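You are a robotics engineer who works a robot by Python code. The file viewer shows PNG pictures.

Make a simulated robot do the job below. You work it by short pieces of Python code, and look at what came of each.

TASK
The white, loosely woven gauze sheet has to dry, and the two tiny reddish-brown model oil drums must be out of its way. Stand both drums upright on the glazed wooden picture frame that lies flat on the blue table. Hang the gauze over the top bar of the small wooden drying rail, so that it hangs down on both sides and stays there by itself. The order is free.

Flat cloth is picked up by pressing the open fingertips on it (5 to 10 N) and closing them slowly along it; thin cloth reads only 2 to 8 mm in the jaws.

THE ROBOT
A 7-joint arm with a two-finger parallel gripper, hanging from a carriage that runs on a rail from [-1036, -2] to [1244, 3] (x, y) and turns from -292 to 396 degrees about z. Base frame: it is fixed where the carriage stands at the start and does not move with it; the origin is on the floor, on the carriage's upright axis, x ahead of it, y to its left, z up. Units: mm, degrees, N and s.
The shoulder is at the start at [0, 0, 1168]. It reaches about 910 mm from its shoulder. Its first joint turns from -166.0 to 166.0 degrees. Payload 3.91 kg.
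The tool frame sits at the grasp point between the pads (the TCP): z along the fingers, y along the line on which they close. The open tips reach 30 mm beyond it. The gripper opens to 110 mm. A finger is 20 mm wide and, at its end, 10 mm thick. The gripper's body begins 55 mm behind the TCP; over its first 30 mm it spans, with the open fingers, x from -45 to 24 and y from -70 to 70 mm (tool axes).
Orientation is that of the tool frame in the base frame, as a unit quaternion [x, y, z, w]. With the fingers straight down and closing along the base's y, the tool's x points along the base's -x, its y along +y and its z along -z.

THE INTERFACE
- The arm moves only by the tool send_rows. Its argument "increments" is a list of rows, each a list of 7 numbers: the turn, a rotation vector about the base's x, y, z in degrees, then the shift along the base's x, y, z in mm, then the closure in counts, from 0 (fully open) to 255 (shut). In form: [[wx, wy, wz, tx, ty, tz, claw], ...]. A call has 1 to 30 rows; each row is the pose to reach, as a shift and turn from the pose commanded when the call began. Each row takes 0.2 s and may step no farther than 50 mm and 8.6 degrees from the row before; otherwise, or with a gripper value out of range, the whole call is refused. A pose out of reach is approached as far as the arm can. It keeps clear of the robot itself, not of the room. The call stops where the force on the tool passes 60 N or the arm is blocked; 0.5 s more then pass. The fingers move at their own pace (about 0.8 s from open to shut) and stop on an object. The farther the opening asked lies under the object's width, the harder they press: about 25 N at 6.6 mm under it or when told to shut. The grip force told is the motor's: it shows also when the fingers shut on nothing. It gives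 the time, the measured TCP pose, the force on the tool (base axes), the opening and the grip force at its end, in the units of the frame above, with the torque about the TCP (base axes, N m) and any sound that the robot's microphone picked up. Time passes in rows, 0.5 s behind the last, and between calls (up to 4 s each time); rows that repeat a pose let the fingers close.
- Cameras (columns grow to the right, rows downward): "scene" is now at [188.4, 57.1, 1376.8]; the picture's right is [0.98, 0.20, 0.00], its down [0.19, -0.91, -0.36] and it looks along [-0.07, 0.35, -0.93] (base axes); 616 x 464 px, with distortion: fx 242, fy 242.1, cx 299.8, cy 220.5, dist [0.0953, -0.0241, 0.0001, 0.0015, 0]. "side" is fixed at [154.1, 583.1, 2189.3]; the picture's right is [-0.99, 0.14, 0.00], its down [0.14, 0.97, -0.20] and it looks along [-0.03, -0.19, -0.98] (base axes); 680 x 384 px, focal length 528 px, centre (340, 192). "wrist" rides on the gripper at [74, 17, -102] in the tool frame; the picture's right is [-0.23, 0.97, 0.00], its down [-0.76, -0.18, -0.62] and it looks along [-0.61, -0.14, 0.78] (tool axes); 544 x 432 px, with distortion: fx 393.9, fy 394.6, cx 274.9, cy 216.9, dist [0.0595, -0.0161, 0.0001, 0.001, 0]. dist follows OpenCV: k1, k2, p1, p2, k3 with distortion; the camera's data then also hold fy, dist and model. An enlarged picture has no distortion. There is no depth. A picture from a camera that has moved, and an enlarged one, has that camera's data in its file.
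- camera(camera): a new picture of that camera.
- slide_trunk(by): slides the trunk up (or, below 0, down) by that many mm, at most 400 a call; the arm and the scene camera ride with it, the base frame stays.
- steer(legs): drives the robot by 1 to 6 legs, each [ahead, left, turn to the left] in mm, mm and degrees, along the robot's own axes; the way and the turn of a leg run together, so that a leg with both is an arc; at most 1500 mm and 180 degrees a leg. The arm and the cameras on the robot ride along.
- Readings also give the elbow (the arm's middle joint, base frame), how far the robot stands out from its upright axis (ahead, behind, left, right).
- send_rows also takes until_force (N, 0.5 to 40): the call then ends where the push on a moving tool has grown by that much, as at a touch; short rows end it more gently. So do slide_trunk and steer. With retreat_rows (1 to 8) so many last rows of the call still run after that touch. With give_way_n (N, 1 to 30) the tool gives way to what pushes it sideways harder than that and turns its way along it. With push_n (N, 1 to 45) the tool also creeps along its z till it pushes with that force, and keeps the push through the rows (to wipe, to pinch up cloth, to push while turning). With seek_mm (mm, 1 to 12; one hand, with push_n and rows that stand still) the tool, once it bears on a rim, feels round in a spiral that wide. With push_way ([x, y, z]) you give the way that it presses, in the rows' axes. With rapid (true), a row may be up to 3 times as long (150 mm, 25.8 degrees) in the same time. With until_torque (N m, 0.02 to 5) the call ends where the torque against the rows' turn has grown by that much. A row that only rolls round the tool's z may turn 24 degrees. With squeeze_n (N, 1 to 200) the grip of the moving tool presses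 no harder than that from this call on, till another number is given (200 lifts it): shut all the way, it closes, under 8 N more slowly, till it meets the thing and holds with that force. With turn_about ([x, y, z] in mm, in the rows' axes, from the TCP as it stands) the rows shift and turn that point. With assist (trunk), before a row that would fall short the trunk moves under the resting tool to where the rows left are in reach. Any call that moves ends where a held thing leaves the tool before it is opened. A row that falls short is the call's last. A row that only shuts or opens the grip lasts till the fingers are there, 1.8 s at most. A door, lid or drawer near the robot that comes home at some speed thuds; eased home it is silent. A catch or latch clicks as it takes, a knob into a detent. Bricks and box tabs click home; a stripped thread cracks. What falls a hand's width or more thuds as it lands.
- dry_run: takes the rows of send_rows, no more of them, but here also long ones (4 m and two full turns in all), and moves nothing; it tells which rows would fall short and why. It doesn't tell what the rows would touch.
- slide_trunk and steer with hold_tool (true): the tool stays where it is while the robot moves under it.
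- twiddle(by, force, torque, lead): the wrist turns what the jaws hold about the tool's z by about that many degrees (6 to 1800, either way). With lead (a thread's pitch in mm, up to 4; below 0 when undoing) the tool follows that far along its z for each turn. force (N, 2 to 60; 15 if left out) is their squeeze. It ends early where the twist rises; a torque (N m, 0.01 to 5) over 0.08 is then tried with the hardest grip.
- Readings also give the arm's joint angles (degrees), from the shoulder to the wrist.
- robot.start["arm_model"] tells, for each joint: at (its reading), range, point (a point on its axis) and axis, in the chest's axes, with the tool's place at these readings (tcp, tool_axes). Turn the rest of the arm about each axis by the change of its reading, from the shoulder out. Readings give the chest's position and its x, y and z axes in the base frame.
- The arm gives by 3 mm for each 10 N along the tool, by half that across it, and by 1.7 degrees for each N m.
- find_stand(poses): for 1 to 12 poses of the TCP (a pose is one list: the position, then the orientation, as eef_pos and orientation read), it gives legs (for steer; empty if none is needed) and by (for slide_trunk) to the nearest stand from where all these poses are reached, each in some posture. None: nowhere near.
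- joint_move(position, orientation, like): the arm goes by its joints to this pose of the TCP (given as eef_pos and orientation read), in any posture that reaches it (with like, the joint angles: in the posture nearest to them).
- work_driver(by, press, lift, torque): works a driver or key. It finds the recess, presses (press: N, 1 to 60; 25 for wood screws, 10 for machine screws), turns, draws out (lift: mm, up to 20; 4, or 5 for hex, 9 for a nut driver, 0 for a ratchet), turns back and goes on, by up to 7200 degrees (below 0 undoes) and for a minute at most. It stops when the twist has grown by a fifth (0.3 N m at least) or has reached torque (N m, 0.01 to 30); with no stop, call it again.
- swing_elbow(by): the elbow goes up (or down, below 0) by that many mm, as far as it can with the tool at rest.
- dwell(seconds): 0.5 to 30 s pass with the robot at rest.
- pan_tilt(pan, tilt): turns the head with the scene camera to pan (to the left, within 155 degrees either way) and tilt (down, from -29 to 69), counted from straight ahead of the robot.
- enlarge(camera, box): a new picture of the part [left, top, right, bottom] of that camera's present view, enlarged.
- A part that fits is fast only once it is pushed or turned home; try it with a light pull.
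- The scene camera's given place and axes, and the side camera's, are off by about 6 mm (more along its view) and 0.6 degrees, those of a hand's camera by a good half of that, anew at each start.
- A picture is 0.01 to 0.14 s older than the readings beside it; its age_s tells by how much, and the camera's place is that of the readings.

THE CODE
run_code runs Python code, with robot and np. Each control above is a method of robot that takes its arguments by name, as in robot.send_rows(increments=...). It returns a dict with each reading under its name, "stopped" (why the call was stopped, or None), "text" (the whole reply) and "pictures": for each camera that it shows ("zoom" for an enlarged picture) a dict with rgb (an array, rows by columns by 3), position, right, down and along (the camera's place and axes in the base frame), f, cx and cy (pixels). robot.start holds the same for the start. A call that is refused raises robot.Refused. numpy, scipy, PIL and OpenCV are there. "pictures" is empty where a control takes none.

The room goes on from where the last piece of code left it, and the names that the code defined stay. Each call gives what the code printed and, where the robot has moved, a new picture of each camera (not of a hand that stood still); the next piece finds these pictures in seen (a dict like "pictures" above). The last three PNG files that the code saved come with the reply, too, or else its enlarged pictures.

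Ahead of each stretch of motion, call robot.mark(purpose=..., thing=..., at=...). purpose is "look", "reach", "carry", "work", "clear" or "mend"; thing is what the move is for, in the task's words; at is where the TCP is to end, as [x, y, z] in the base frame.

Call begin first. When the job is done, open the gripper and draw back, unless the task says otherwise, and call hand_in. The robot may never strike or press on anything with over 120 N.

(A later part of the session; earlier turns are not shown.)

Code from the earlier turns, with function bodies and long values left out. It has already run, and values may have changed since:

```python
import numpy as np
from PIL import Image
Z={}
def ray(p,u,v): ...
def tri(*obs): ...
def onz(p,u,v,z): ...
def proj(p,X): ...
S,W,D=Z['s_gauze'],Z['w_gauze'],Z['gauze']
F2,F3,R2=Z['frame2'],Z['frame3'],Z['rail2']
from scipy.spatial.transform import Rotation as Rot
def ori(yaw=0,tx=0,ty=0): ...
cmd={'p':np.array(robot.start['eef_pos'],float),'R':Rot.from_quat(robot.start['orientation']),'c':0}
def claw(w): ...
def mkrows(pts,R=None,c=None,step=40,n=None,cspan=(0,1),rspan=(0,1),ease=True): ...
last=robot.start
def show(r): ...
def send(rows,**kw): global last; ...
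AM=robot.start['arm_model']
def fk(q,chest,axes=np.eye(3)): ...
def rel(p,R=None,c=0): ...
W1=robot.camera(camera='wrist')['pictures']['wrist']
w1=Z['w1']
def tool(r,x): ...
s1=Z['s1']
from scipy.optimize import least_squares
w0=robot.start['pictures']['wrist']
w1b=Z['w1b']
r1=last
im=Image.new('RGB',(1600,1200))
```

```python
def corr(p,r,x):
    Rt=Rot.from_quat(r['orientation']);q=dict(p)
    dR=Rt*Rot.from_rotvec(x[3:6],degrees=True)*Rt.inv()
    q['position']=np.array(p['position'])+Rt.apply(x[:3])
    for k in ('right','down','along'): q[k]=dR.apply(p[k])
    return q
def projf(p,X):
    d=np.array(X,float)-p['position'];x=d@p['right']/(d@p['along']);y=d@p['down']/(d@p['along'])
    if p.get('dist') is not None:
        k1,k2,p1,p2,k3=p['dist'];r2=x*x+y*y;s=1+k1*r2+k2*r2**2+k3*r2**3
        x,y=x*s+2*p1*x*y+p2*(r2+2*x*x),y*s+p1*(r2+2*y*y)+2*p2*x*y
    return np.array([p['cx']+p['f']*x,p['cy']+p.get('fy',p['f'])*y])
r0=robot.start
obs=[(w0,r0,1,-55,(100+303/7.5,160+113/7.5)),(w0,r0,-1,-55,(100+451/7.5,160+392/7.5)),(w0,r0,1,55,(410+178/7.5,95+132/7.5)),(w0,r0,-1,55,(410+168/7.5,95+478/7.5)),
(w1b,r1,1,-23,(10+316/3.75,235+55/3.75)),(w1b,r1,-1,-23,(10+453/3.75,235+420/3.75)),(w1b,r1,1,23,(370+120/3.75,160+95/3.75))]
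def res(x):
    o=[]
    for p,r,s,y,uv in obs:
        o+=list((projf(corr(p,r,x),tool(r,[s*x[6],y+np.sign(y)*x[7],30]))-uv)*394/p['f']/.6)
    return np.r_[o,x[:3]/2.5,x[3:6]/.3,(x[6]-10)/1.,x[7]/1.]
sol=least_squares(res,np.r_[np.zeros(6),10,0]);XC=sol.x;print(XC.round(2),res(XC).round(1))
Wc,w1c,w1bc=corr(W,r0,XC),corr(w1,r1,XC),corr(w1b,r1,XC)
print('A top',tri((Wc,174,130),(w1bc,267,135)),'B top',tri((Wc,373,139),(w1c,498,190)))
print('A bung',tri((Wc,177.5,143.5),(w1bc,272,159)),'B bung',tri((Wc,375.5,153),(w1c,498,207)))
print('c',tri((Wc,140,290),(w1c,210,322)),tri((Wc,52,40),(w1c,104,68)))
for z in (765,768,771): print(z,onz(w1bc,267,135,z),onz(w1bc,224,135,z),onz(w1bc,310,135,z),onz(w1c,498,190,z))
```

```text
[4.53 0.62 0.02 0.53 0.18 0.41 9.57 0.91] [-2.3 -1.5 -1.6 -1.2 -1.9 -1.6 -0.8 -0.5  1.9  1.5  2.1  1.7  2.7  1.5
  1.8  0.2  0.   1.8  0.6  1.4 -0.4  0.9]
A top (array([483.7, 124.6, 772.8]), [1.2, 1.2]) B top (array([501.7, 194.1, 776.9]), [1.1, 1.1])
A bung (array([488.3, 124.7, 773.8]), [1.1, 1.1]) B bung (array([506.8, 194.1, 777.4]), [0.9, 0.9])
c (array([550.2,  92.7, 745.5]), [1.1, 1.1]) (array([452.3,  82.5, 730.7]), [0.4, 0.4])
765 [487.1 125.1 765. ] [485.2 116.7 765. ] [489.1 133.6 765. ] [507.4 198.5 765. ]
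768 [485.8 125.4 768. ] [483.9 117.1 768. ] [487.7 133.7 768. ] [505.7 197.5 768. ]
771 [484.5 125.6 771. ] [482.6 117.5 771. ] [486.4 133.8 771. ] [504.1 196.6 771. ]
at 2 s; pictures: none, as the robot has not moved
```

```python
rr=robot.camera(camera='wrist');print(rr['text'][:600])
def camR(p):
    return Rot.from_matrix(np.column_stack([p['right'],p['down'],p['along']]))
Rt0=Rot.from_quat(r0['orientation']);Rtc=Rt0.inv()*camR(w0);ptc=Rt0.inv().apply(w0['position']-np.array(r0['eef_pos']))
print(ptc,Rtc.as_matrix().T.round(3))
def toolof(p):
    Rt=camR(p)*Rtc.inv();return {'eef_pos':p['position']-Rt.apply(ptc),'orientation':Rt.as_quat()}
print(toolof(w1b),toolof(rr['pictures']['wrist']))
t1=toolof(w1b)
obs=[(p,(r0 if p is w0 else t1),s,y,uv) for p,r,s,y,uv in obs]
sol=least_squares(res,np.r_[np.zeros(6),10,0]);XC=sol.x;print(XC.round(2),res(XC).round(1))
def wc(p): return corr(p,toolof(p),XC)
Wc,w1c,w1bc=wc(W),wc(w1),wc(w1b)
print('A top',tri((Wc,174,130),(w1bc,267,135)),'B top',tri((Wc,373,139),(w1c,498,190)))
print('A bung',tri((Wc,177.5,143.5),(w1bc,272,159)),'B bung',tri((Wc,375.5,153),(w1c,498,207)))
for z in (765,768,771): print(z,onz(w1bc,267,135,z),onz(w1c,498,190,z))
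```

```text
taken
[  74.4048514    16.5        -102.35139515] [[-0.227  0.974 -0.001]
 [-0.76  -0.178 -0.625]
 [-0.609 -0.141  0.781]]
{'eef_pos': array([484.58178276, 123.1454835 , 849.64161087]), 'orientation': array([-7.64083619e-04,  9.99993606e-01, -3.27003726e-03,  1.22934984e-03])} {'eef_pos': array([484.58178276, 123.1454835 , 849.64161087]), 'orientation': array([-7.64083619e-04,  9.99993606e-01, -3.27003726e-03,  1.22934984e-03])}
[ 4.87 -1.77  0.17 -0.06  0.15  0.1   9.5   0.73] [-0.1 -0.4  0.  -0.3 -0.  -0.2  0.5  0.1  0.2  0.3 -0.1  0.2 -0.6  0.2
  1.9 -0.7  0.1 -0.2  0.5  0.3 -0.5  0.7]
A top (array([484.1, 125.8, 771.3]), [0.2, 0.2]) B top (array([504. , 196.7, 770.9]), [0.1, 0.1])
A bung (array([488.7, 125.9, 772.5]), [0.3, 0.3]) B bung (array([509. , 196.7, 771.8]), [0.1, 0.1])
765 [486.8 125.1 765. ] [507.1 198.7 765. ]
768 [485.5 125.3 768. ] [505.4 197.7 768. ]
771 [484.2 125.6 771. ] [503.8 196.8 771. ]
at 2 s; pictures: none, as the robot has not moved
```

```python
cmd['p']=np.array([484.8,123.6,850.])
r=send(mkrows([[484.3,125.6,782]],c=claw(36),step=25))
p=robot.enlarge(camera='wrist',box=[180,100,400,270])['pictures']['zoom'];Z['w2']=p
print(toolof(p));pc=wc(p)
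print(proj(pc,[484.2,125.6,771.3]),proj(pc,tool(toolof(p),[0,0,10.7])))
```

```text
{'stopped': None, 'time': 3.6, 'eef_pos': [486.6, 124.9, 782.6], 'orientation': [-0.001, 1.0, -0.002, 0.001], 'ft_force': [-0.4, -0.2, 0.2], 'grip_width': 34.5, 'grasp_force': 0.1, 'joint angles': [-63.0, 73.1, 101.4, 93.7, -72.3, -80.0, -33.9], 'elbow': [185.8, 286.6, 1060.0], 'robot x, y, heading': [-1.5, 1.4, -0.2], 'chest position': [0.1, 0.7, 1167.8]}
{'eef_pos': array([486.78796269, 126.17046252, 781.49589897]), 'orientation': array([-1.31782262e-04,  9.99996314e-01, -2.68463559e-03,  3.84699467e-04])}
[253.1 232.7] [260.6 244.7]
at 4 s; pictures: scene, wrist, side, 045_zoom.png
```

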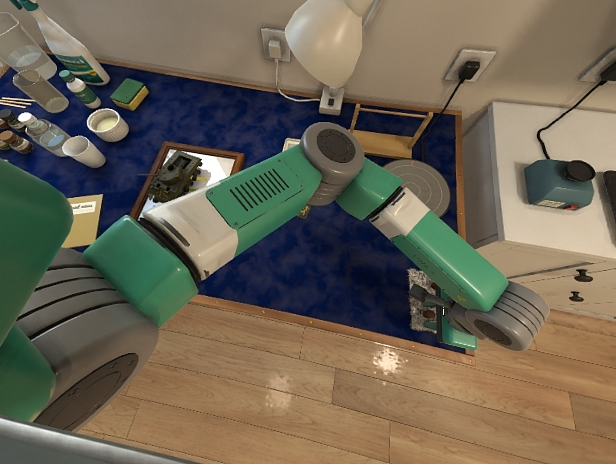

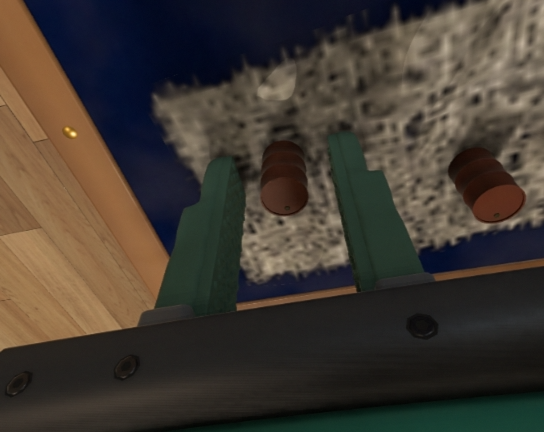

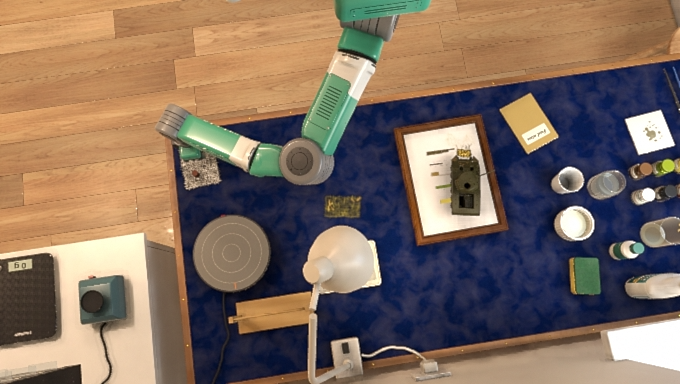

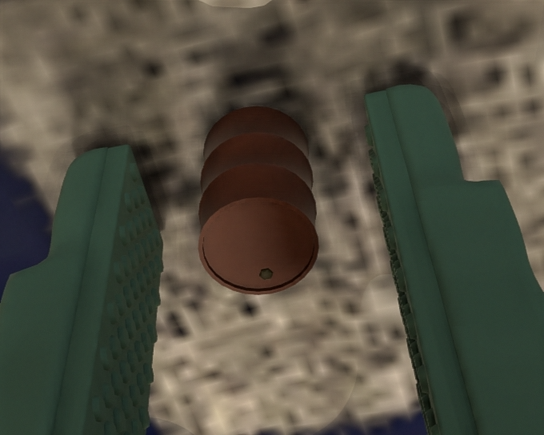

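```python
r=send([[0,0,0,0,0,0,255]],squeeze_n=10)
pg=robot.enlarge(camera='wrist',box=[180,100,400,270])['pictures']['zoom'];Z['wg']=pg
if r['grip_width']>12:
    robot.mark(purpose='carry',thing='first oil drum',at=[-160,192,795])
    r=send(mkrows([[484.3,140,815],[484.3,190,860]],step=30))
Z['wg2']=robot.enlarge(camera='wrist',box=[180,100,400,270])['pictures']['zoom']
Z['sframe']=robot.enlarge(camera='scene',box=[125,130,255,225])['pictures']['zoom']
```

```text
{'stopped': None, 'time': 5.2, 'eef_pos': [486.7, 125.3, 782.7], 'orientation': [-0.001, 1.0, 0.0, 0.0], 'ft_force': [-0.1, -0.8, -0.7], 'grip_width': 15.9, 'grasp_force': 9.2, 'joint angles': [-62.9, 73.1, 101.5, 93.7, -72.0, -80.2, -34.1], 'elbow': [187.0, 283.5, 1056.6], 'robot x, y, heading': [-1.5, 1.4, -0.2], 'chest position': [0.1, 0.7, 1167.8]}
{'stopped': None, 'time': 6.5, 'eef_pos': [485.7, 191.0, 860.1], 'orientation': [0.0, 1.0, 0.0, -0.001], 'ft_force': [0.0, -0.6, 0.2], 'grip_width': 15.9, 'grasp_force': 8.8, 'joint angles': [-68.5, 79.5, 95.3, 94.2, -79.1, -85.6, -26.6], 'elbow': [165.5, 310.5, 1099.6], 'robot x, y, heading': [-1.5, 1.4, -0.2], 'chest position': [-0.6, 0.8, 1168.2]}
at 7 s; pictures: scene, wrist, side, 048_zoom.png, 050_zoom.png, 051_zoom.png
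```

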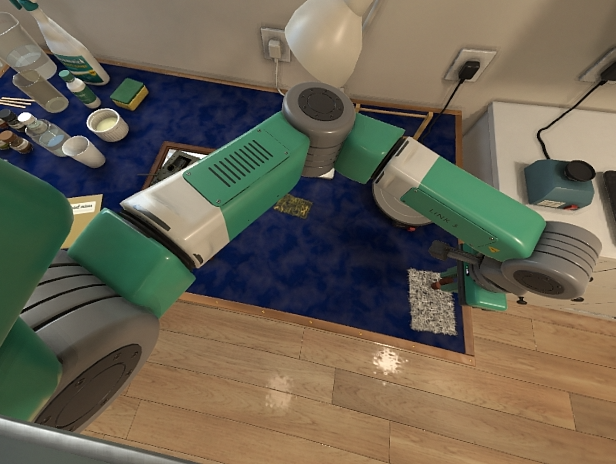

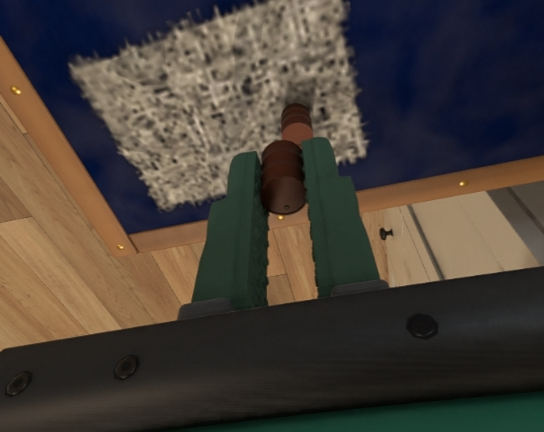

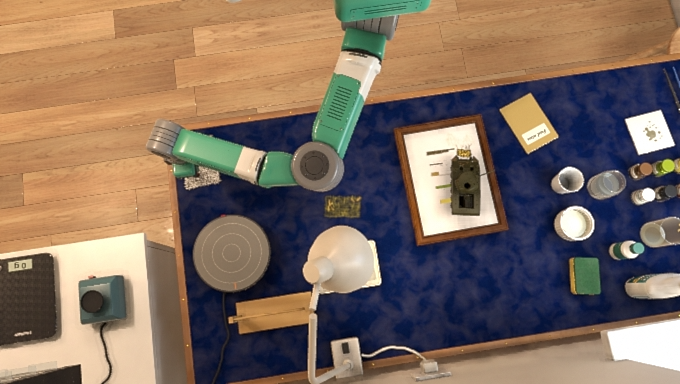

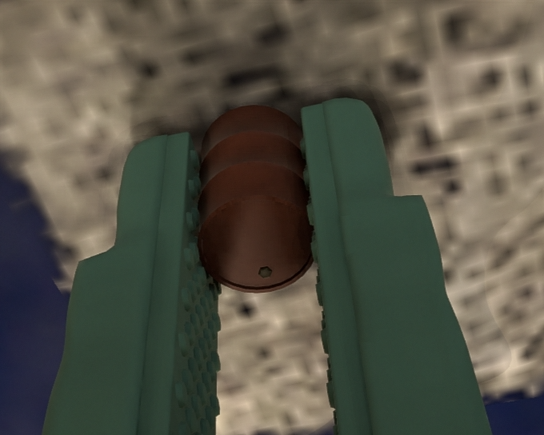

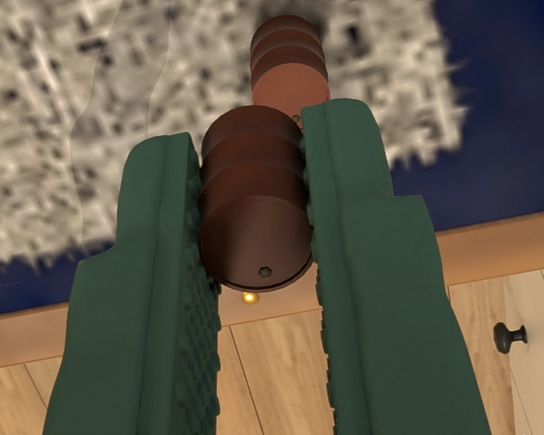

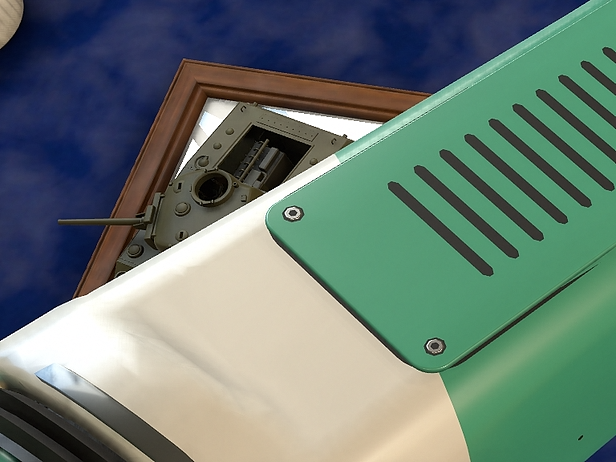

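```python
def drive(legs,**kw):
    global last
    r=robot.steer(legs=legs,**kw);last=r
    cmd['p']=np.array(r['eef_pos'],float);cmd['R']=Rot.from_quat(r['orientation']);show(r);return r
r=drive([[-645,0,0]])
Z['wf']=robot.enlarge(camera='wrist',box=[100,0,500,300])['pictures']['zoom']
Z['sf']=robot.enlarge(camera='scene',box=[350,170,480,300])['pictures']['zoom']
print(toolof(Z['wf']))
```

```text
{'stopped': None, 'time': 9.9, 'eef_pos': [-149.3, 192.0, 859.5], 'orientation': [-0.003, 1.0, 0.001, 0.0], 'ft_force': [0.1, 0.5, 0.6], 'grip_width': 15.9, 'grasp_force': 8.9, 'joint angles': [-68.5, 79.5, 95.3, 94.2, -79.0, -85.6, -26.7], 'elbow': [-473.0, 309.6, 1097.2], 'robot x, y, heading': [-632.7, 0.3, 0.2], 'chest position': [-633.3, -0.5, 1166.3]}
{'eef_pos': array([-150.76443913,  191.80924141,  859.559094  ]), 'orientation': array([-3.49547499e-03,  9.99993385e-01,  9.22733799e-04, -4.01198030e-04])}
at 10 s; pictures: scene, wrist, side, 054_zoom.png, 055_zoom.png
```

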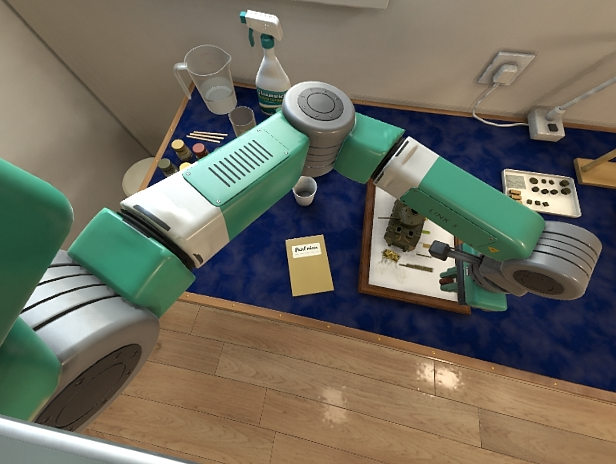

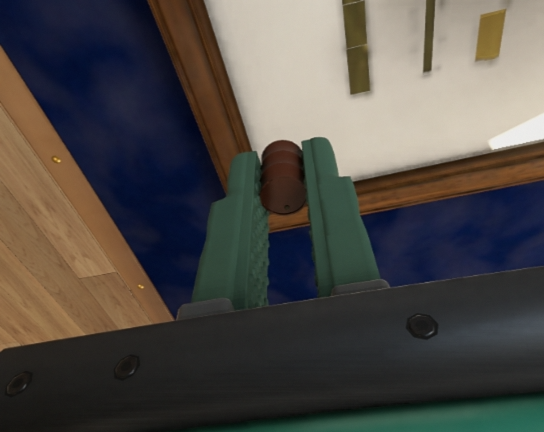

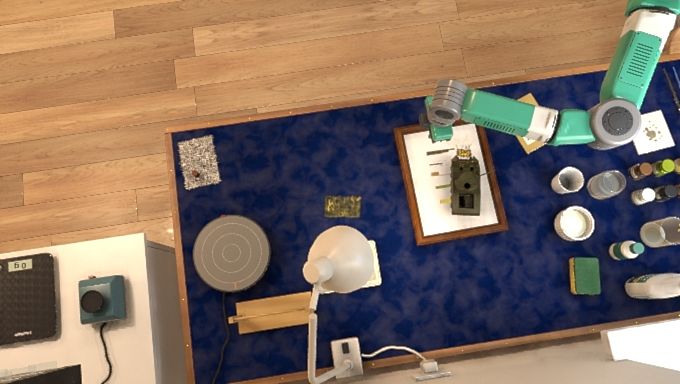

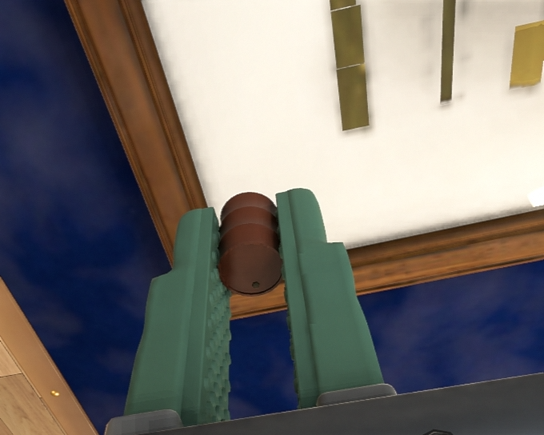

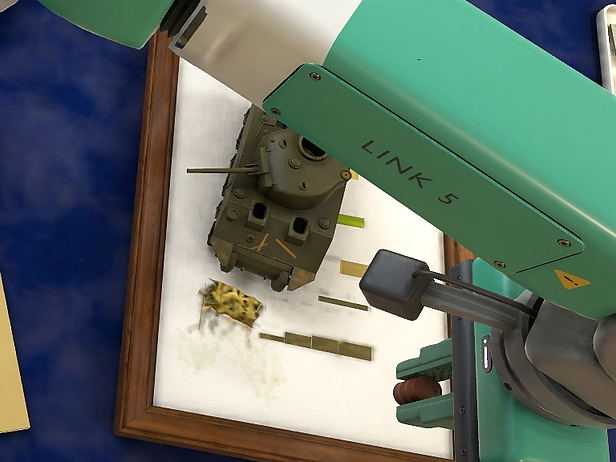

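```python
wf=wc(Z['wf']);sf=Z['sf']
print(tri((wf,343,130),(sf,372,360),(F2,199,230)),tri((wf,343,130),(sf,372,360)))
print(tri((wf,370,127),(sf,373,347),(F2,201,248)),tri((wf,370,127),(sf,373,347)))
print(tri((wf,446,101),(sf,368,308),(F2,218,300)),tri((wf,446,101),(sf,368,308)))
print('inner corner',tri((sf,152,405),(F2,460,74)),'outer',tri((sf,116,432),(F2,496,23)))
for z in (755,760,765): print(z,onz(wf,343,130,z),onz(F2,199,230,z),'edge',onz(wf,143,0,z),onz(wf,205,205,z),onz(wf,345,246,z),onz(wf,543,209,z))
```

```text
(array([-145.7,  225. ,  758.9]), [3.0, 3.7, 4.0]) (array([-138.1,  230.4,  739.7]), [2.2, 2.2])
(array([-145.1,  234.7,  759.4]), [3.4, 3.9, 4.0]) (array([-131.6,  243.5,  727.5]), [2.3, 2.3])
(array([-149. ,  262.7,  759.7]), [3.4, 4.1, 3.7]) (array([-105.2,  296.1,  658.5]), [0.3, 0.3])
inner corner (array([-295.6,  160.4,  758.8]), [3.3, 3.3]) outer (array([-318.5,  136.8,  762.4]), [3.3, 3.3])
755 [-142.3  228.1  755. ] [-144.7  220.5  755. ] edge [-202.5  166.9  755. ] [-122.6  167.1  755. ] [-88.3 223.3 755. ] [-88.2 308.4 755. ]
760 [-144.4  227.6  760. ] [-143.7  221.7  760. ] edge [-203.2  167.9  760. ] [-125.2  168.1  760. ] [-91.8 222.9 760. ] [-91.6 305.9 760. ]
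765 [-146.5  227.   765. ] [-142.6  223.   765. ] edge [-203.9  168.8  765. ] [-127.8  169.   765. ] [-95.2 222.5 765. ] [-95.  303.4 765. ]
at 10 s; pictures: none, as the robot has not moved
```

```python
cmd['p']=np.array([-150.,191.9,859.5])
r=send(mkrows([[-162,196,822],[-163,196,803]],R=ori(0),step=22))
rows=[[0,0,0,0,0,-1.2*i,255] for i in range(1,15)]
r=send(rows,until_force=2)
print(r['text'])
Z['wp']=robot.enlarge(camera='wrist',box=[180,100,400,270])['pictures']['zoom']
```

```text
{'stopped': None, 'time': 11.2, 'eef_pos': [-162.3, 197.1, 803.4], 'orientation': [0.001, 1.0, 0.001, -0.001], 'ft_force': [0.2, -0.3, -0.7], 'grip_width': 15.9, 'grasp_force': 9.2, 'joint angles': [-70.2, 74.6, 99.3, 93.3, -74.0, -82.0, -25.1], 'elbow': [-482.9, 309.0, 1065.0], 'robot x, y, heading': [-632.9, -3.8, 0.2], 'chest position': [-633.7, -1.0, 1166.3]}
{'stopped': "stopped in row 12: the force on the tool changed by as much as was asked; the commanded pose now lies on the row's line, as far along as the tool got", 'time': 14.0, 'eef_pos': [-162.0, 195.8, 792.5], 'orientation': [0.001, 1.0, 0.001, -0.001], 'ft_force': [0.0, -0.2, 1.1], 'grip_width': 15.9, 'grasp_force': 8.5, 'joint angles': [-69.7, 74.6, 100.5, 92.5, -73.9, -80.6, -25.1], 'elbow': [-482.5, 304.1, 1063.6], 'robot x, y, heading': [-632.9, -3.8, 0.2], 'chest position': [-634.4, -1.4, 1165.2]}
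time: 14.0
eef_pos: [-162.0, 195.8, 792.5]
orientation: [0.001, 1.0, 0.001, -0.001]
ft_force: [0.0, -0.2, 1.1]
moment: [0.03, -0.04, -0.04]
grip_width: 15.9
grasp_force: 8.5
joint angles: [-69.7, 74.6, 100.5, 92.5, -73.9, -80.6, -25.1]
elbow: [-482.5, 304.1, 1063.6]
joints allow a turn about the tool's z of: [200.0, -170.0]
trunk travel left (down, up): [-247.0, 333.0]
robot x, y, heading: [-632.9, -3.8, 0.2]
stands out: [525.0, 94.0, 381.0, 94.0]
chest position: [-634.4, -1.4, 1165.2]
chest axes: [[1.0, 0.006, 0.0001], [-0.006, 1.0, 0.0], [-0.0001, 0.0, 1.0]]
head pan, tilt: [101.5, 68.8]
stopped in row 12: the force on the tool changed by as much as was asked; the commanded pose now lies on the row's line, as far along as the tool got
at 14 s; pictures: scene, wrist, side, 059_zoom.png
```

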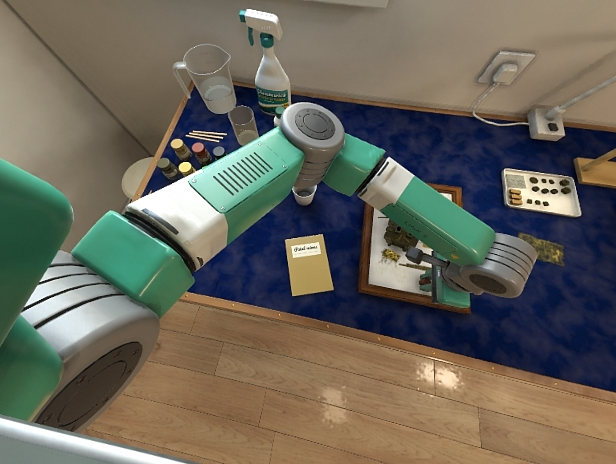

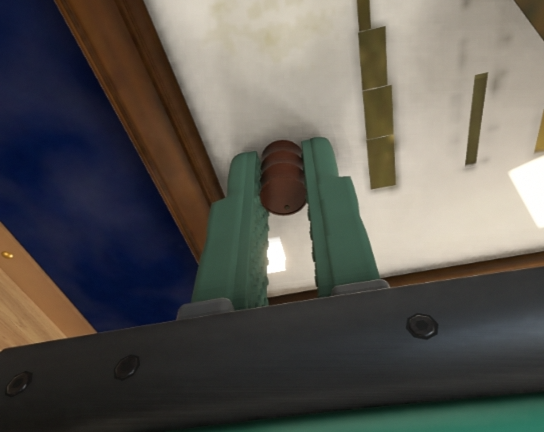

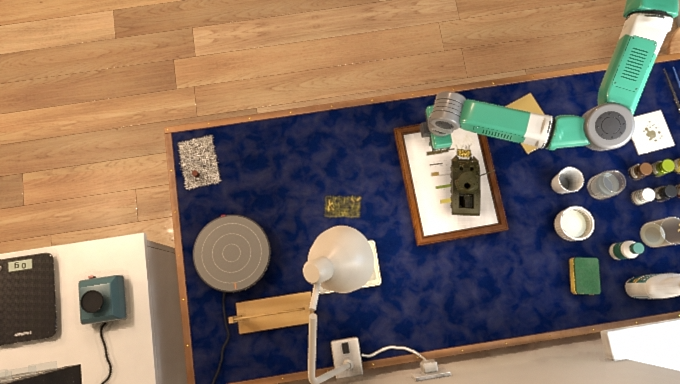

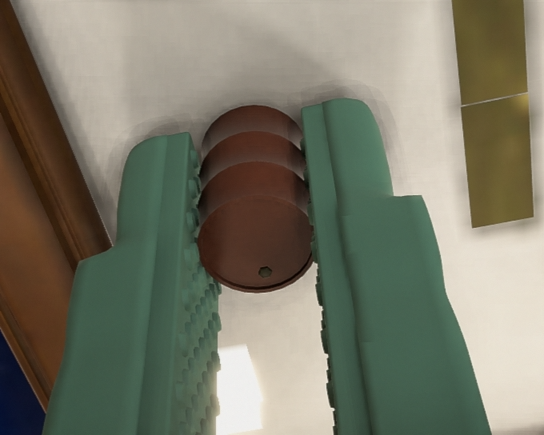

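```python
wp=wc(Z['wp'])
a=tri((wf,343,130),(wp,472,228));b=tri((wf,370,127),(wp,535,218));c=tri((wf,337,69),(wp,461,105))
print(a,b,c,toolof(Z['wp']))
if a[0][2]>753.5:
    robot.mark(purpose='clear',thing='first oil drum',at=[-162,196,860])
    rows=[[0,0,0,0,0,0,claw(20)],[0,0,0,0,0,0,claw(28)],[0,0,0,0,0,0,claw(28)]]
    rows+=[[0,0,0,0,0,z,claw(w)] for z,w in ((4,28),(13,28),(27,30),(44,34),(58,38),(65,40))]
    r=send(rows)
    Z['wr']=robot.enlarge(camera='wrist',box=[150,20,430,240])['pictures']['zoom']
```

```text
(array([-147. ,  226.9,  766. ]), [0.0, 0.0]) (array([-144.9,  237.1,  763.6]), [0.0, 0.0]) (array([-169.1,  227.2,  766.2]), [0.0, 0.0]) {'eef_pos': array([-161.80568134,  195.68226314,  791.44258796]), 'orientation': array([ 7.43111186e-04,  9.99998750e-01, -3.60419828e-05, -1.39536309e-03])}
{'stopped': None, 'time': 17.1, 'eef_pos': [-162.3, 196.3, 857.5], 'orientation': [0.001, 1.0, 0.001, 0.001], 'ft_force': [0.9, 0.8, 0.4], 'grip_width': 40.2, 'grasp_force': 0.0, 'joint angles': [-70.7, 79.4, 95.6, 96.8, -78.6, -85.8, -26.6], 'elbow': [-485.9, 317.7, 1095.4], 'robot x, y, heading': [-632.9, -3.8, 0.2], 'chest position': [-634.5, -1.4, 1164.8]}
at 17 s; pictures: scene, wrist, side, 062_zoom.png
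```

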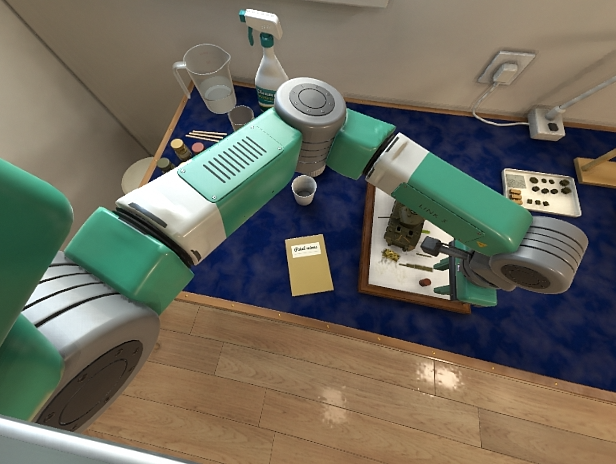

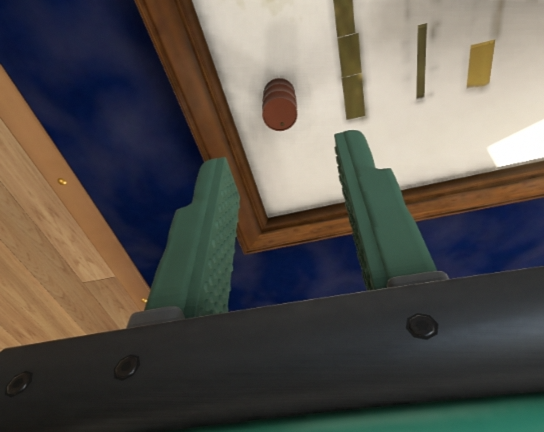

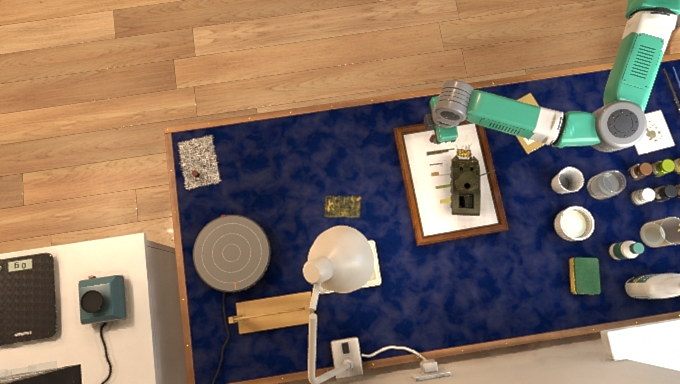

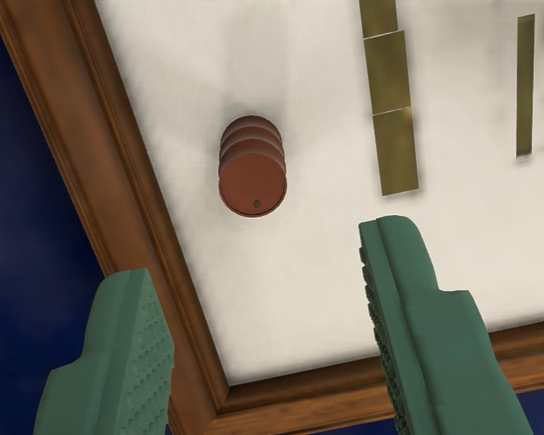

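```python
robot.mark(purpose='reach',thing='second oil drum',at=[504,197,782])
r=drive([[666,0,0]])
Z['wb']=robot.enlarge(camera='wrist',box=[150,20,430,240])['pictures']['zoom']
print(toolof(Z['wb']))
```

```text
{'stopped': None, 'time': 20.9, 'eef_pos': [509.0, 204.7, 857.8], 'orientation': [-0.006, 1.0, 0.0, -0.001], 'ft_force': [0.0, 1.0, -1.0], 'grip_width': 40.2, 'grasp_force': 0.0, 'joint angles': [-70.7, 79.4, 95.6, 96.8, -78.6, -85.8, -26.6], 'elbow': [185.5, 321.9, 1096.9], 'robot x, y, heading': [36.7, -0.5, 0.8], 'chest position': [39.7, 0.7, 1164.4]}
{'eef_pos': array([510.14079477, 203.88133256, 857.80623059]), 'orientation': array([-5.83190159e-03,  9.99982184e-01,  1.04107965e-03, -7.33255229e-04])}
at 21 s; pictures: scene, wrist, side, 065_zoom.png
```

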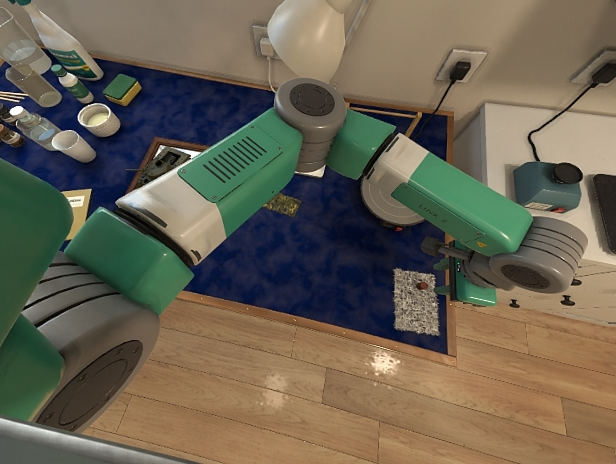

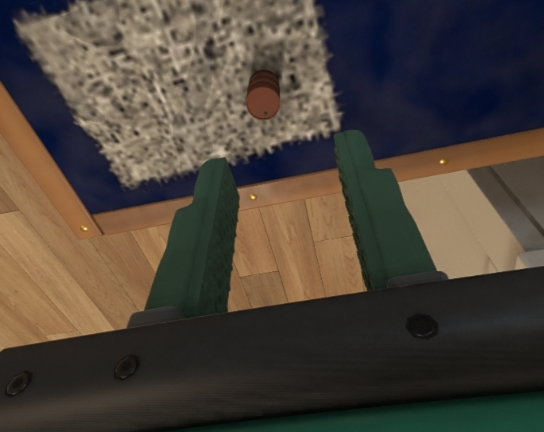

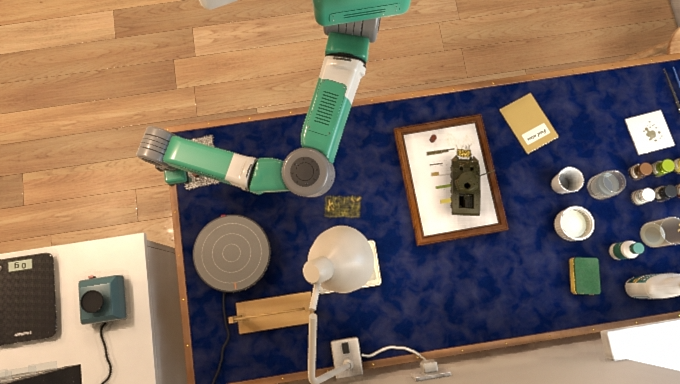

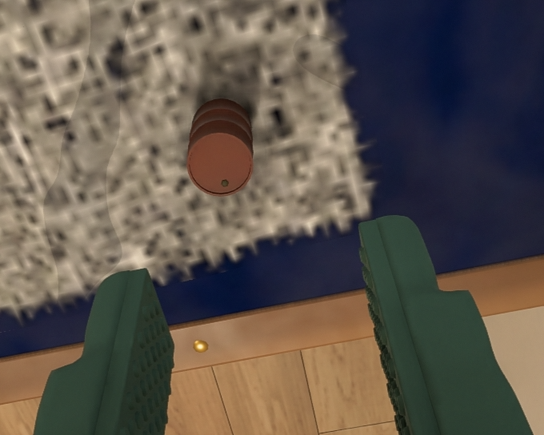

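```python
wb=wc(Z['wb']);B=onz(wb,220.5,164,771);t=toolof(Z['wb']);print(B,t['eef_pos'])
cmd['p']=np.array(t['eef_pos'])
r=send(mkrows([[B[0],B[1],815],[B[0],B[1],782]],R=ori(0),c=claw(35),step=25,cspan=(.4,1)))
p=robot.enlarge(camera='wrist',box=[180,100,400,270])['pictures']['zoom'];Z['wb2']=p
print(toolof(p))
```

```text
[505.9 195.5 771. ] [510.14079477 203.88133256 857.80623059]
{'stopped': None, 'time': 22.2, 'eef_pos': [505.7, 194.2, 782.7], 'orientation': [-0.001, 1.0, 0.001, 0.002], 'ft_force': [0.7, -0.4, 0.0], 'grip_width': 34.6, 'grasp_force': 0.2, 'joint angles': [-69.9, 73.7, 101.3, 93.7, -72.4, -80.0, -26.0], 'elbow': [185.8, 306.9, 1056.1], 'robot x, y, heading': [37.1, -0.6, 0.8], 'chest position': [40.8, 0.5, 1164.3]}
{'eef_pos': array([505.43170102, 194.36430166, 782.28627466]), 'orientation': array([-0.00140331,  0.9999965 ,  0.00124655,  0.00186433])}
at 22 s; pictures: scene, wrist, side, 068_zoom.png
```

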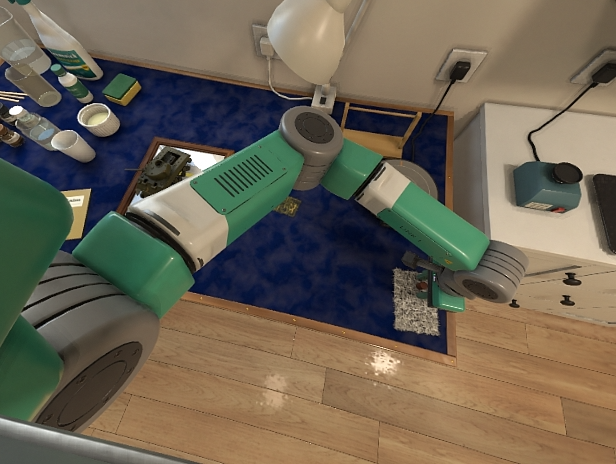

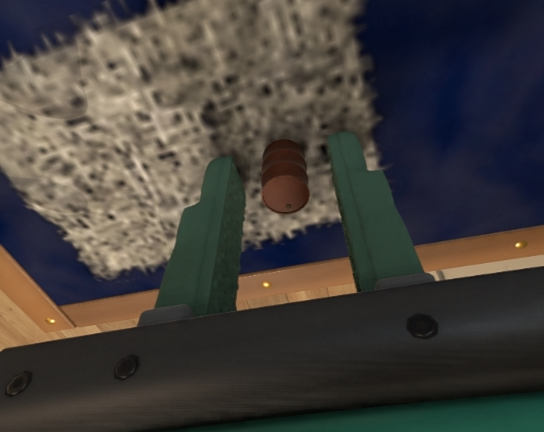

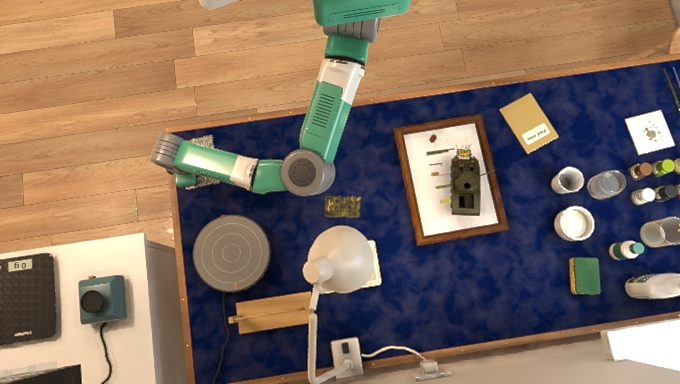

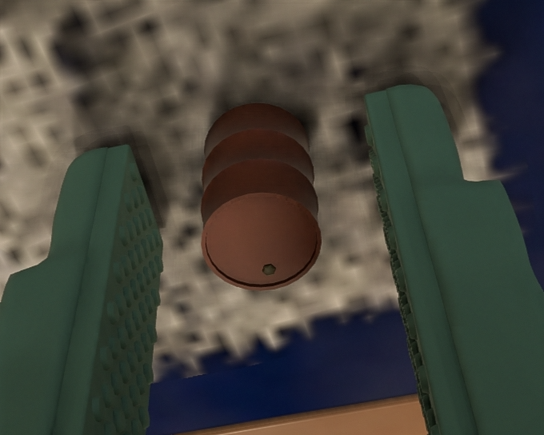

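```python
r=send([[0,0,0,0,0,0,255]],squeeze_n=10)
if 13<r['grip_width']<19:
    robot.mark(purpose='carry',thing='second oil drum',at=[-122,198,792])
    r=send(mkrows([cmd['p']+[0,0,68]],step=28))
    if 13<r['grip_width']<19:
        r=drive([[-628,0,0]])
Z['wf2']=robot.enlarge(camera='wrist',box=[100,0,500,300])['pictures']['zoom']
print(toolof(Z['wf2']))
```

```text
{'stopped': None, 'time': 23.6, 'eef_pos': [505.7, 194.2, 782.7], 'orientation': [-0.001, 1.0, 0.001, 0.002], 'ft_force': [-0.8, -0.2, 0.0], 'grip_width': 15.9, 'grasp_force': 8.2, 'joint angles': [-69.9, 73.7, 101.3, 93.7, -72.4, -80.0, -26.0], 'elbow': [185.8, 306.9, 1056.1], 'robot x, y, heading': [37.1, -0.6, 0.8], 'chest position': [40.8, 0.5, 1164.3]}
{'stopped': None, 'time': 24.6, 'eef_pos': [506.5, 194.8, 849.4], 'orientation': [-0.001, 1.0, 0.001, 0.002], 'ft_force': [-0.2, 0.0, 0.3], 'grip_width': 15.9, 'grasp_force': 9.2, 'joint angles': [-70.9, 79.0, 96.4, 98.5, -77.8, -85.3, -27.7], 'elbow': [183.7, 319.4, 1086.7], 'robot x, y, heading': [37.1, -0.6, 0.8], 'chest position': [41.0, -0.7, 1161.9]}
{'stopped': None, 'time': 28.3, 'eef_pos': [-124.1, 201.1, 849.2], 'orientation': [-0.01, 1.0, 0.001, 0.002], 'ft_force': [0.2, 0.2, 0.4], 'grip_width': 15.9, 'grasp_force': 8.7, 'joint angles': [-70.9, 79.0, 96.4, 98.4, -77.8, -85.2, -27.7], 'elbow': [-447.7, 321.9, 1091.1], 'robot x, y, heading': [-582.3, 0.9, 2.1], 'chest position': [-584.0, -1.0, 1162.3]}
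{'eef_pos': array([-122.36575616,  201.70420986,  849.63329308]), 'orientation': array([-0.01006912,  0.99994705,  0.0014639 ,  0.0015414 ])}
at 28 s; pictures: scene, wrist, side, 073_zoom.png
```

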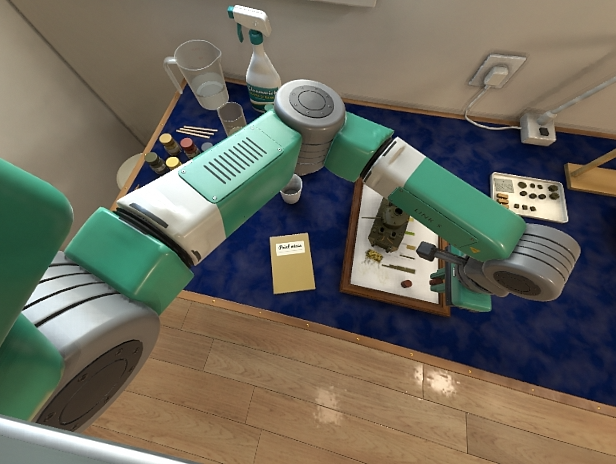

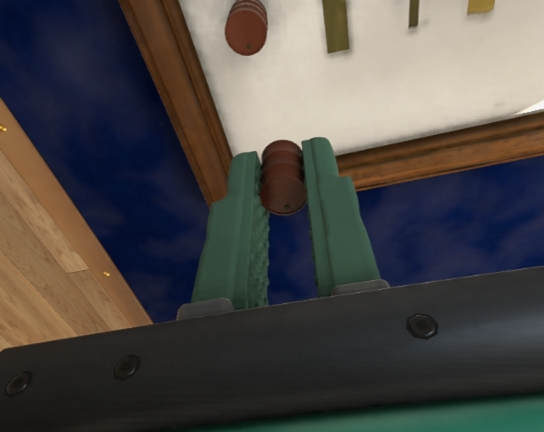

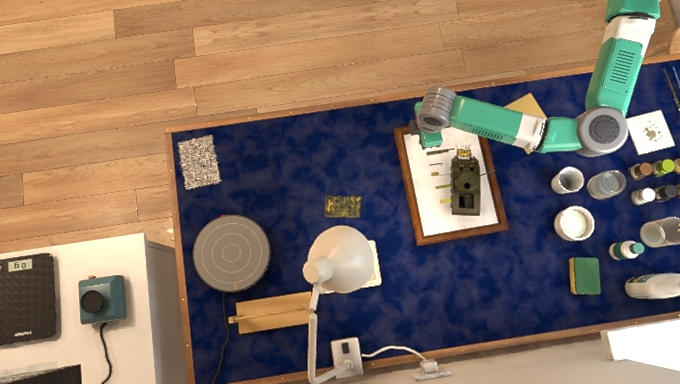

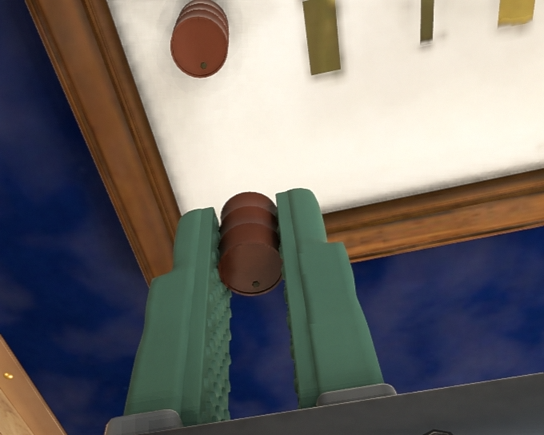

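```python
wf2=wc(Z['wf2']);print('drum1',onz(wf2,200,48,781),'edges',onz(wf2,325,212,757),onz(wf2,180,210,757))
cmd['p']=np.array([-123.,201.4,849.4])
r=send(mkrows([[-123,200,799]],step=20))
r=send([[0,0,0,0,0,-1.2*i,255] for i in range(1,13)],until_force=2)
Z['wp2']=robot.enlarge(camera='wrist',box=[180,100,400,270])['pictures']['zoom']
print(toolof(Z['wp2']))
```

```text
drum1 [-163.   195.3  781. ] edges [-86.2 226.6 757. ] [-99.6 169.2 757. ]
{'stopped': None, 'time': 29.4, 'eef_pos': [-122.9, 199.7, 800.0], 'orientation': [-0.009, 1.0, 0.001, 0.002], 'ft_force': [0.3, 1.0, 0.6], 'grip_width': 15.9, 'grasp_force': 8.9, 'joint angles': [-70.3, 74.7, 99.6, 95.4, -73.4, -82.0, -26.6], 'elbow': [-447.3, 310.9, 1063.6], 'robot x, y, heading': [-582.7, 0.9, 2.1], 'chest position': [-584.4, -0.9, 1162.3]}
{'stopped': "stopped in row 9: the force on the tool changed by as much as was asked; the commanded pose now lies on the row's line, as far along as the tool got", 'time': 31.6, 'eef_pos': [-123.5, 200.3, 792.6], 'orientation': [-0.01, 1.0, 0.001, 0.002], 'ft_force': [-0.2, 0.0, 0.5], 'grip_width': 15.9, 'grasp_force': 9.1, 'joint angles': [-70.2, 74.0, 100.1, 94.9, -72.7, -81.6, -26.4], 'elbow': [-449.9, 312.0, 1057.4], 'robot x, y, heading': [-582.7, 0.9, 2.1], 'chest position': [-584.3, -1.0, 1162.3]}
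{'eef_pos': array([-123.6879126 ,  200.63911271,  793.26755314]), 'orientation': array([-0.00943989,  0.99995428,  0.0011218 ,  0.00103219])}
at 32 s; pictures: scene, wrist, side, 077_zoom.png
```

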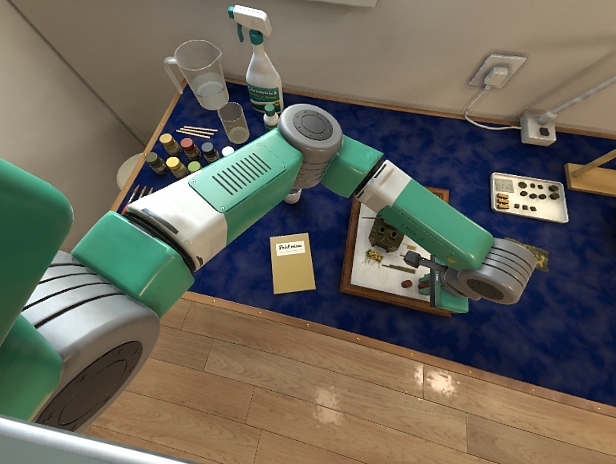

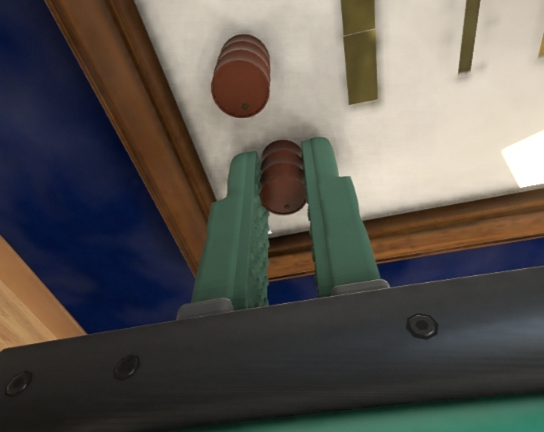

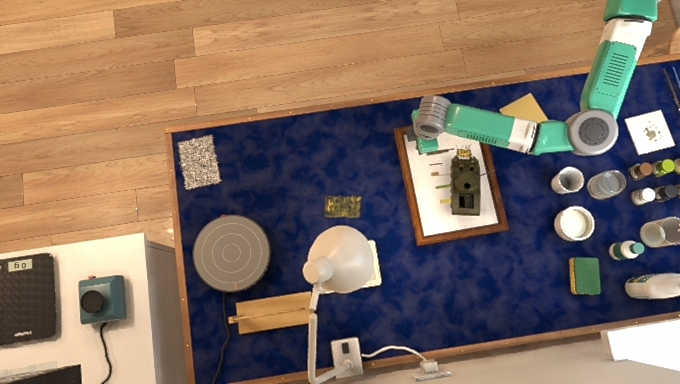

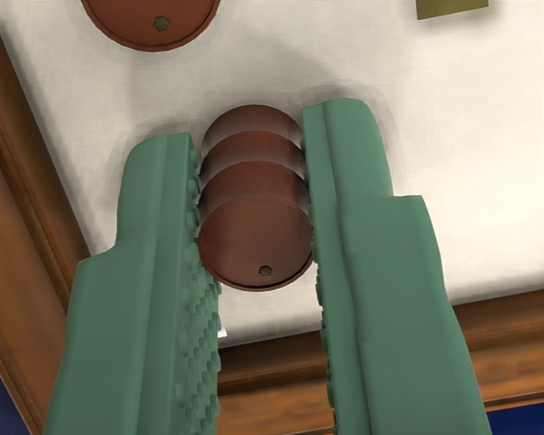

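```python
def fkfull(q):
    T=np.eye(4);P=[];A=[]
    for i in range(7):
        p=np.array(AM['point'][i]);a=np.array(AM['axis'][i]);a=a/np.linalg.norm(a)
        P.append((T@np.r_[p,1])[:3]);A.append(T[:3,:3]@a)
        Ri=Rot.from_rotvec(a*(q[i]-AM['at'][i]),degrees=True).as_matrix()
        M=np.eye(4);M[:3,:3]=Ri;M[:3,3]=p-Ri@p;T=T@M
    return np.array(P),np.array(A),(T@np.r_[AM['tcp'],1])[:3],Rot.from_matrix(T[:3,:3]@np.array(AM['tool_axes']).T)
RNG=np.array(AM['range'])
def track(q,p,R,chest,head=0,n=40):
    q=np.array(q,float);H=Rot.from_euler('z',head,degrees=True)
    p=H.inv().apply(np.array(p,float)-chest);R=H.inv()*R
    _,_,p0,Ra=fkfull(q);rv=(R*Ra.inv()).as_rotvec();out=[]
    for s in np.linspace(0,1,n+1)[1:]:
        pt=p0+(p-p0)*s;Rt=Rot.from_rotvec(rv*s)*Ra
        for it in range(3):
            P,A,t,Rc=fkfull(q);J=np.vstack([np.cross(A,t-P).T/1000,A.T])
            e=np.r_[(pt-t)/1000,(Rt*Rc.inv()).as_rotvec()]
            q=q+np.degrees(J.T@np.linalg.solve(J@J.T+1e-5*np.eye(6),e))
        out.append(q.copy())
    return out
q=track(AM['at'],[485,124,850],ori(0),np.array([0,0.7,1168.]))[-1];print(q.round(1),'seen [-64.0, 78.1, 96.5, 98.8, -77.3, -85.3, -36.1]')
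q=track(q,[486,125,782],ori(0),np.array([0,0.7,1168.]))[-1];print(q.round(1),'seen [-63.0, 73.1, 101.4, 93.7, -72.3, -80.0, -33.9]')
q=track(q,[486,191,860],ori(0),np.array([0,0.7,1168.]))[-1];print(q.round(1),'seen [-68.5, 79.5, 95.3, 94.2, -79.1, -85.6, -26.6]')
Z['lamp3']=robot.enlarge(camera='scene',box=[470,0,616,200])['pictures']['zoom']
Z['gz']=robot.enlarge(camera='side',box=[160,128,245,196])['pictures']['zoom']
```

```text
[-64.3  67.9  87.6  98.7 -68.4 -95.5 -32.9] seen [-64.0, 78.1, 96.5, 98.8, -77.3, -85.3, -36.1]
[-64.2  63.4  92.5  93.8 -63.3 -89.4 -30.3] seen [-63.0, 73.1, 101.4, 93.7, -72.3, -80.0, -33.9]
[-68.6  70.1  86.4  94.1 -70.3 -94.7 -24. ] seen [-68.5, 79.5, 95.3, 94.2, -79.1, -85.6, -26.6]
at 32 s; pictures: 079_zoom.png, 080_zoom.png
```

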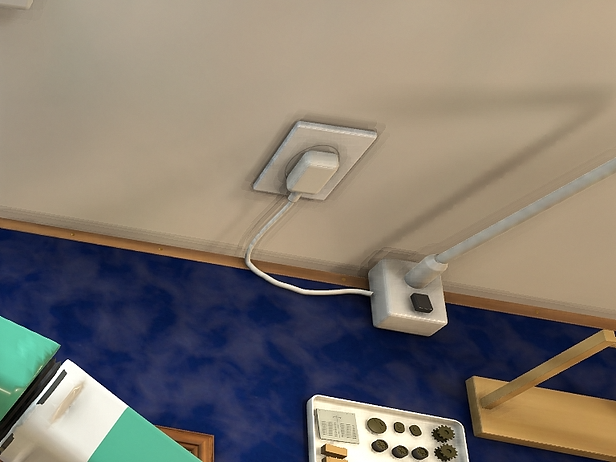

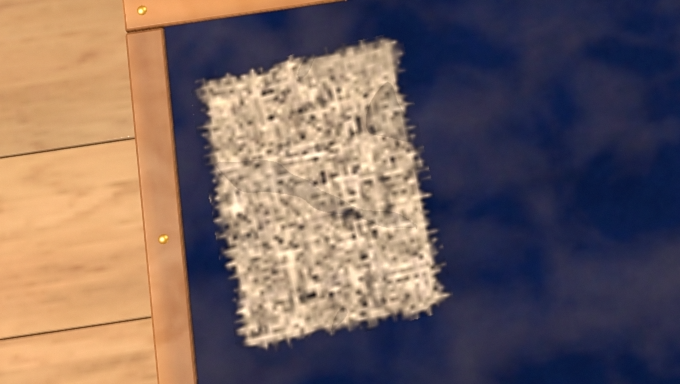

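```python
gz=Z['gz'];print([onz(gz,u,v,747) for u,v in [(202,86),(396,42),(443,303),(246,345)]])
for S_,dz in ((430,110),(460,110),(460,140),(400,90)):
    o=np.array([S_+584.,0,dz])
    way=[[S_+460,200,792.6+dz],[S_+460,200,835],[490,205,835],[490,205,776],[485,230,850],[460,310,930],[335,500,945],[335,597,940],[335,640,890],[335,640,970],[400,450,1000]]
    print(S_,dz,robot.dry_run(increments=[rel(np.array(w)-o,ori(0)) for w in way])['text'][:220])
```

```text
[array([547.8,  91.8, 747. ]), array([449. ,  82.8, 747. ]), array([438.9, 220.5, 747. ]), array([537.4, 227.7, 747. ])]
430 110 every row is in reach
460 110 every row is in reach
460 140 every row is in reach
400 90 every row is in reach
at 32 s; pictures: scene, wrist, side
```

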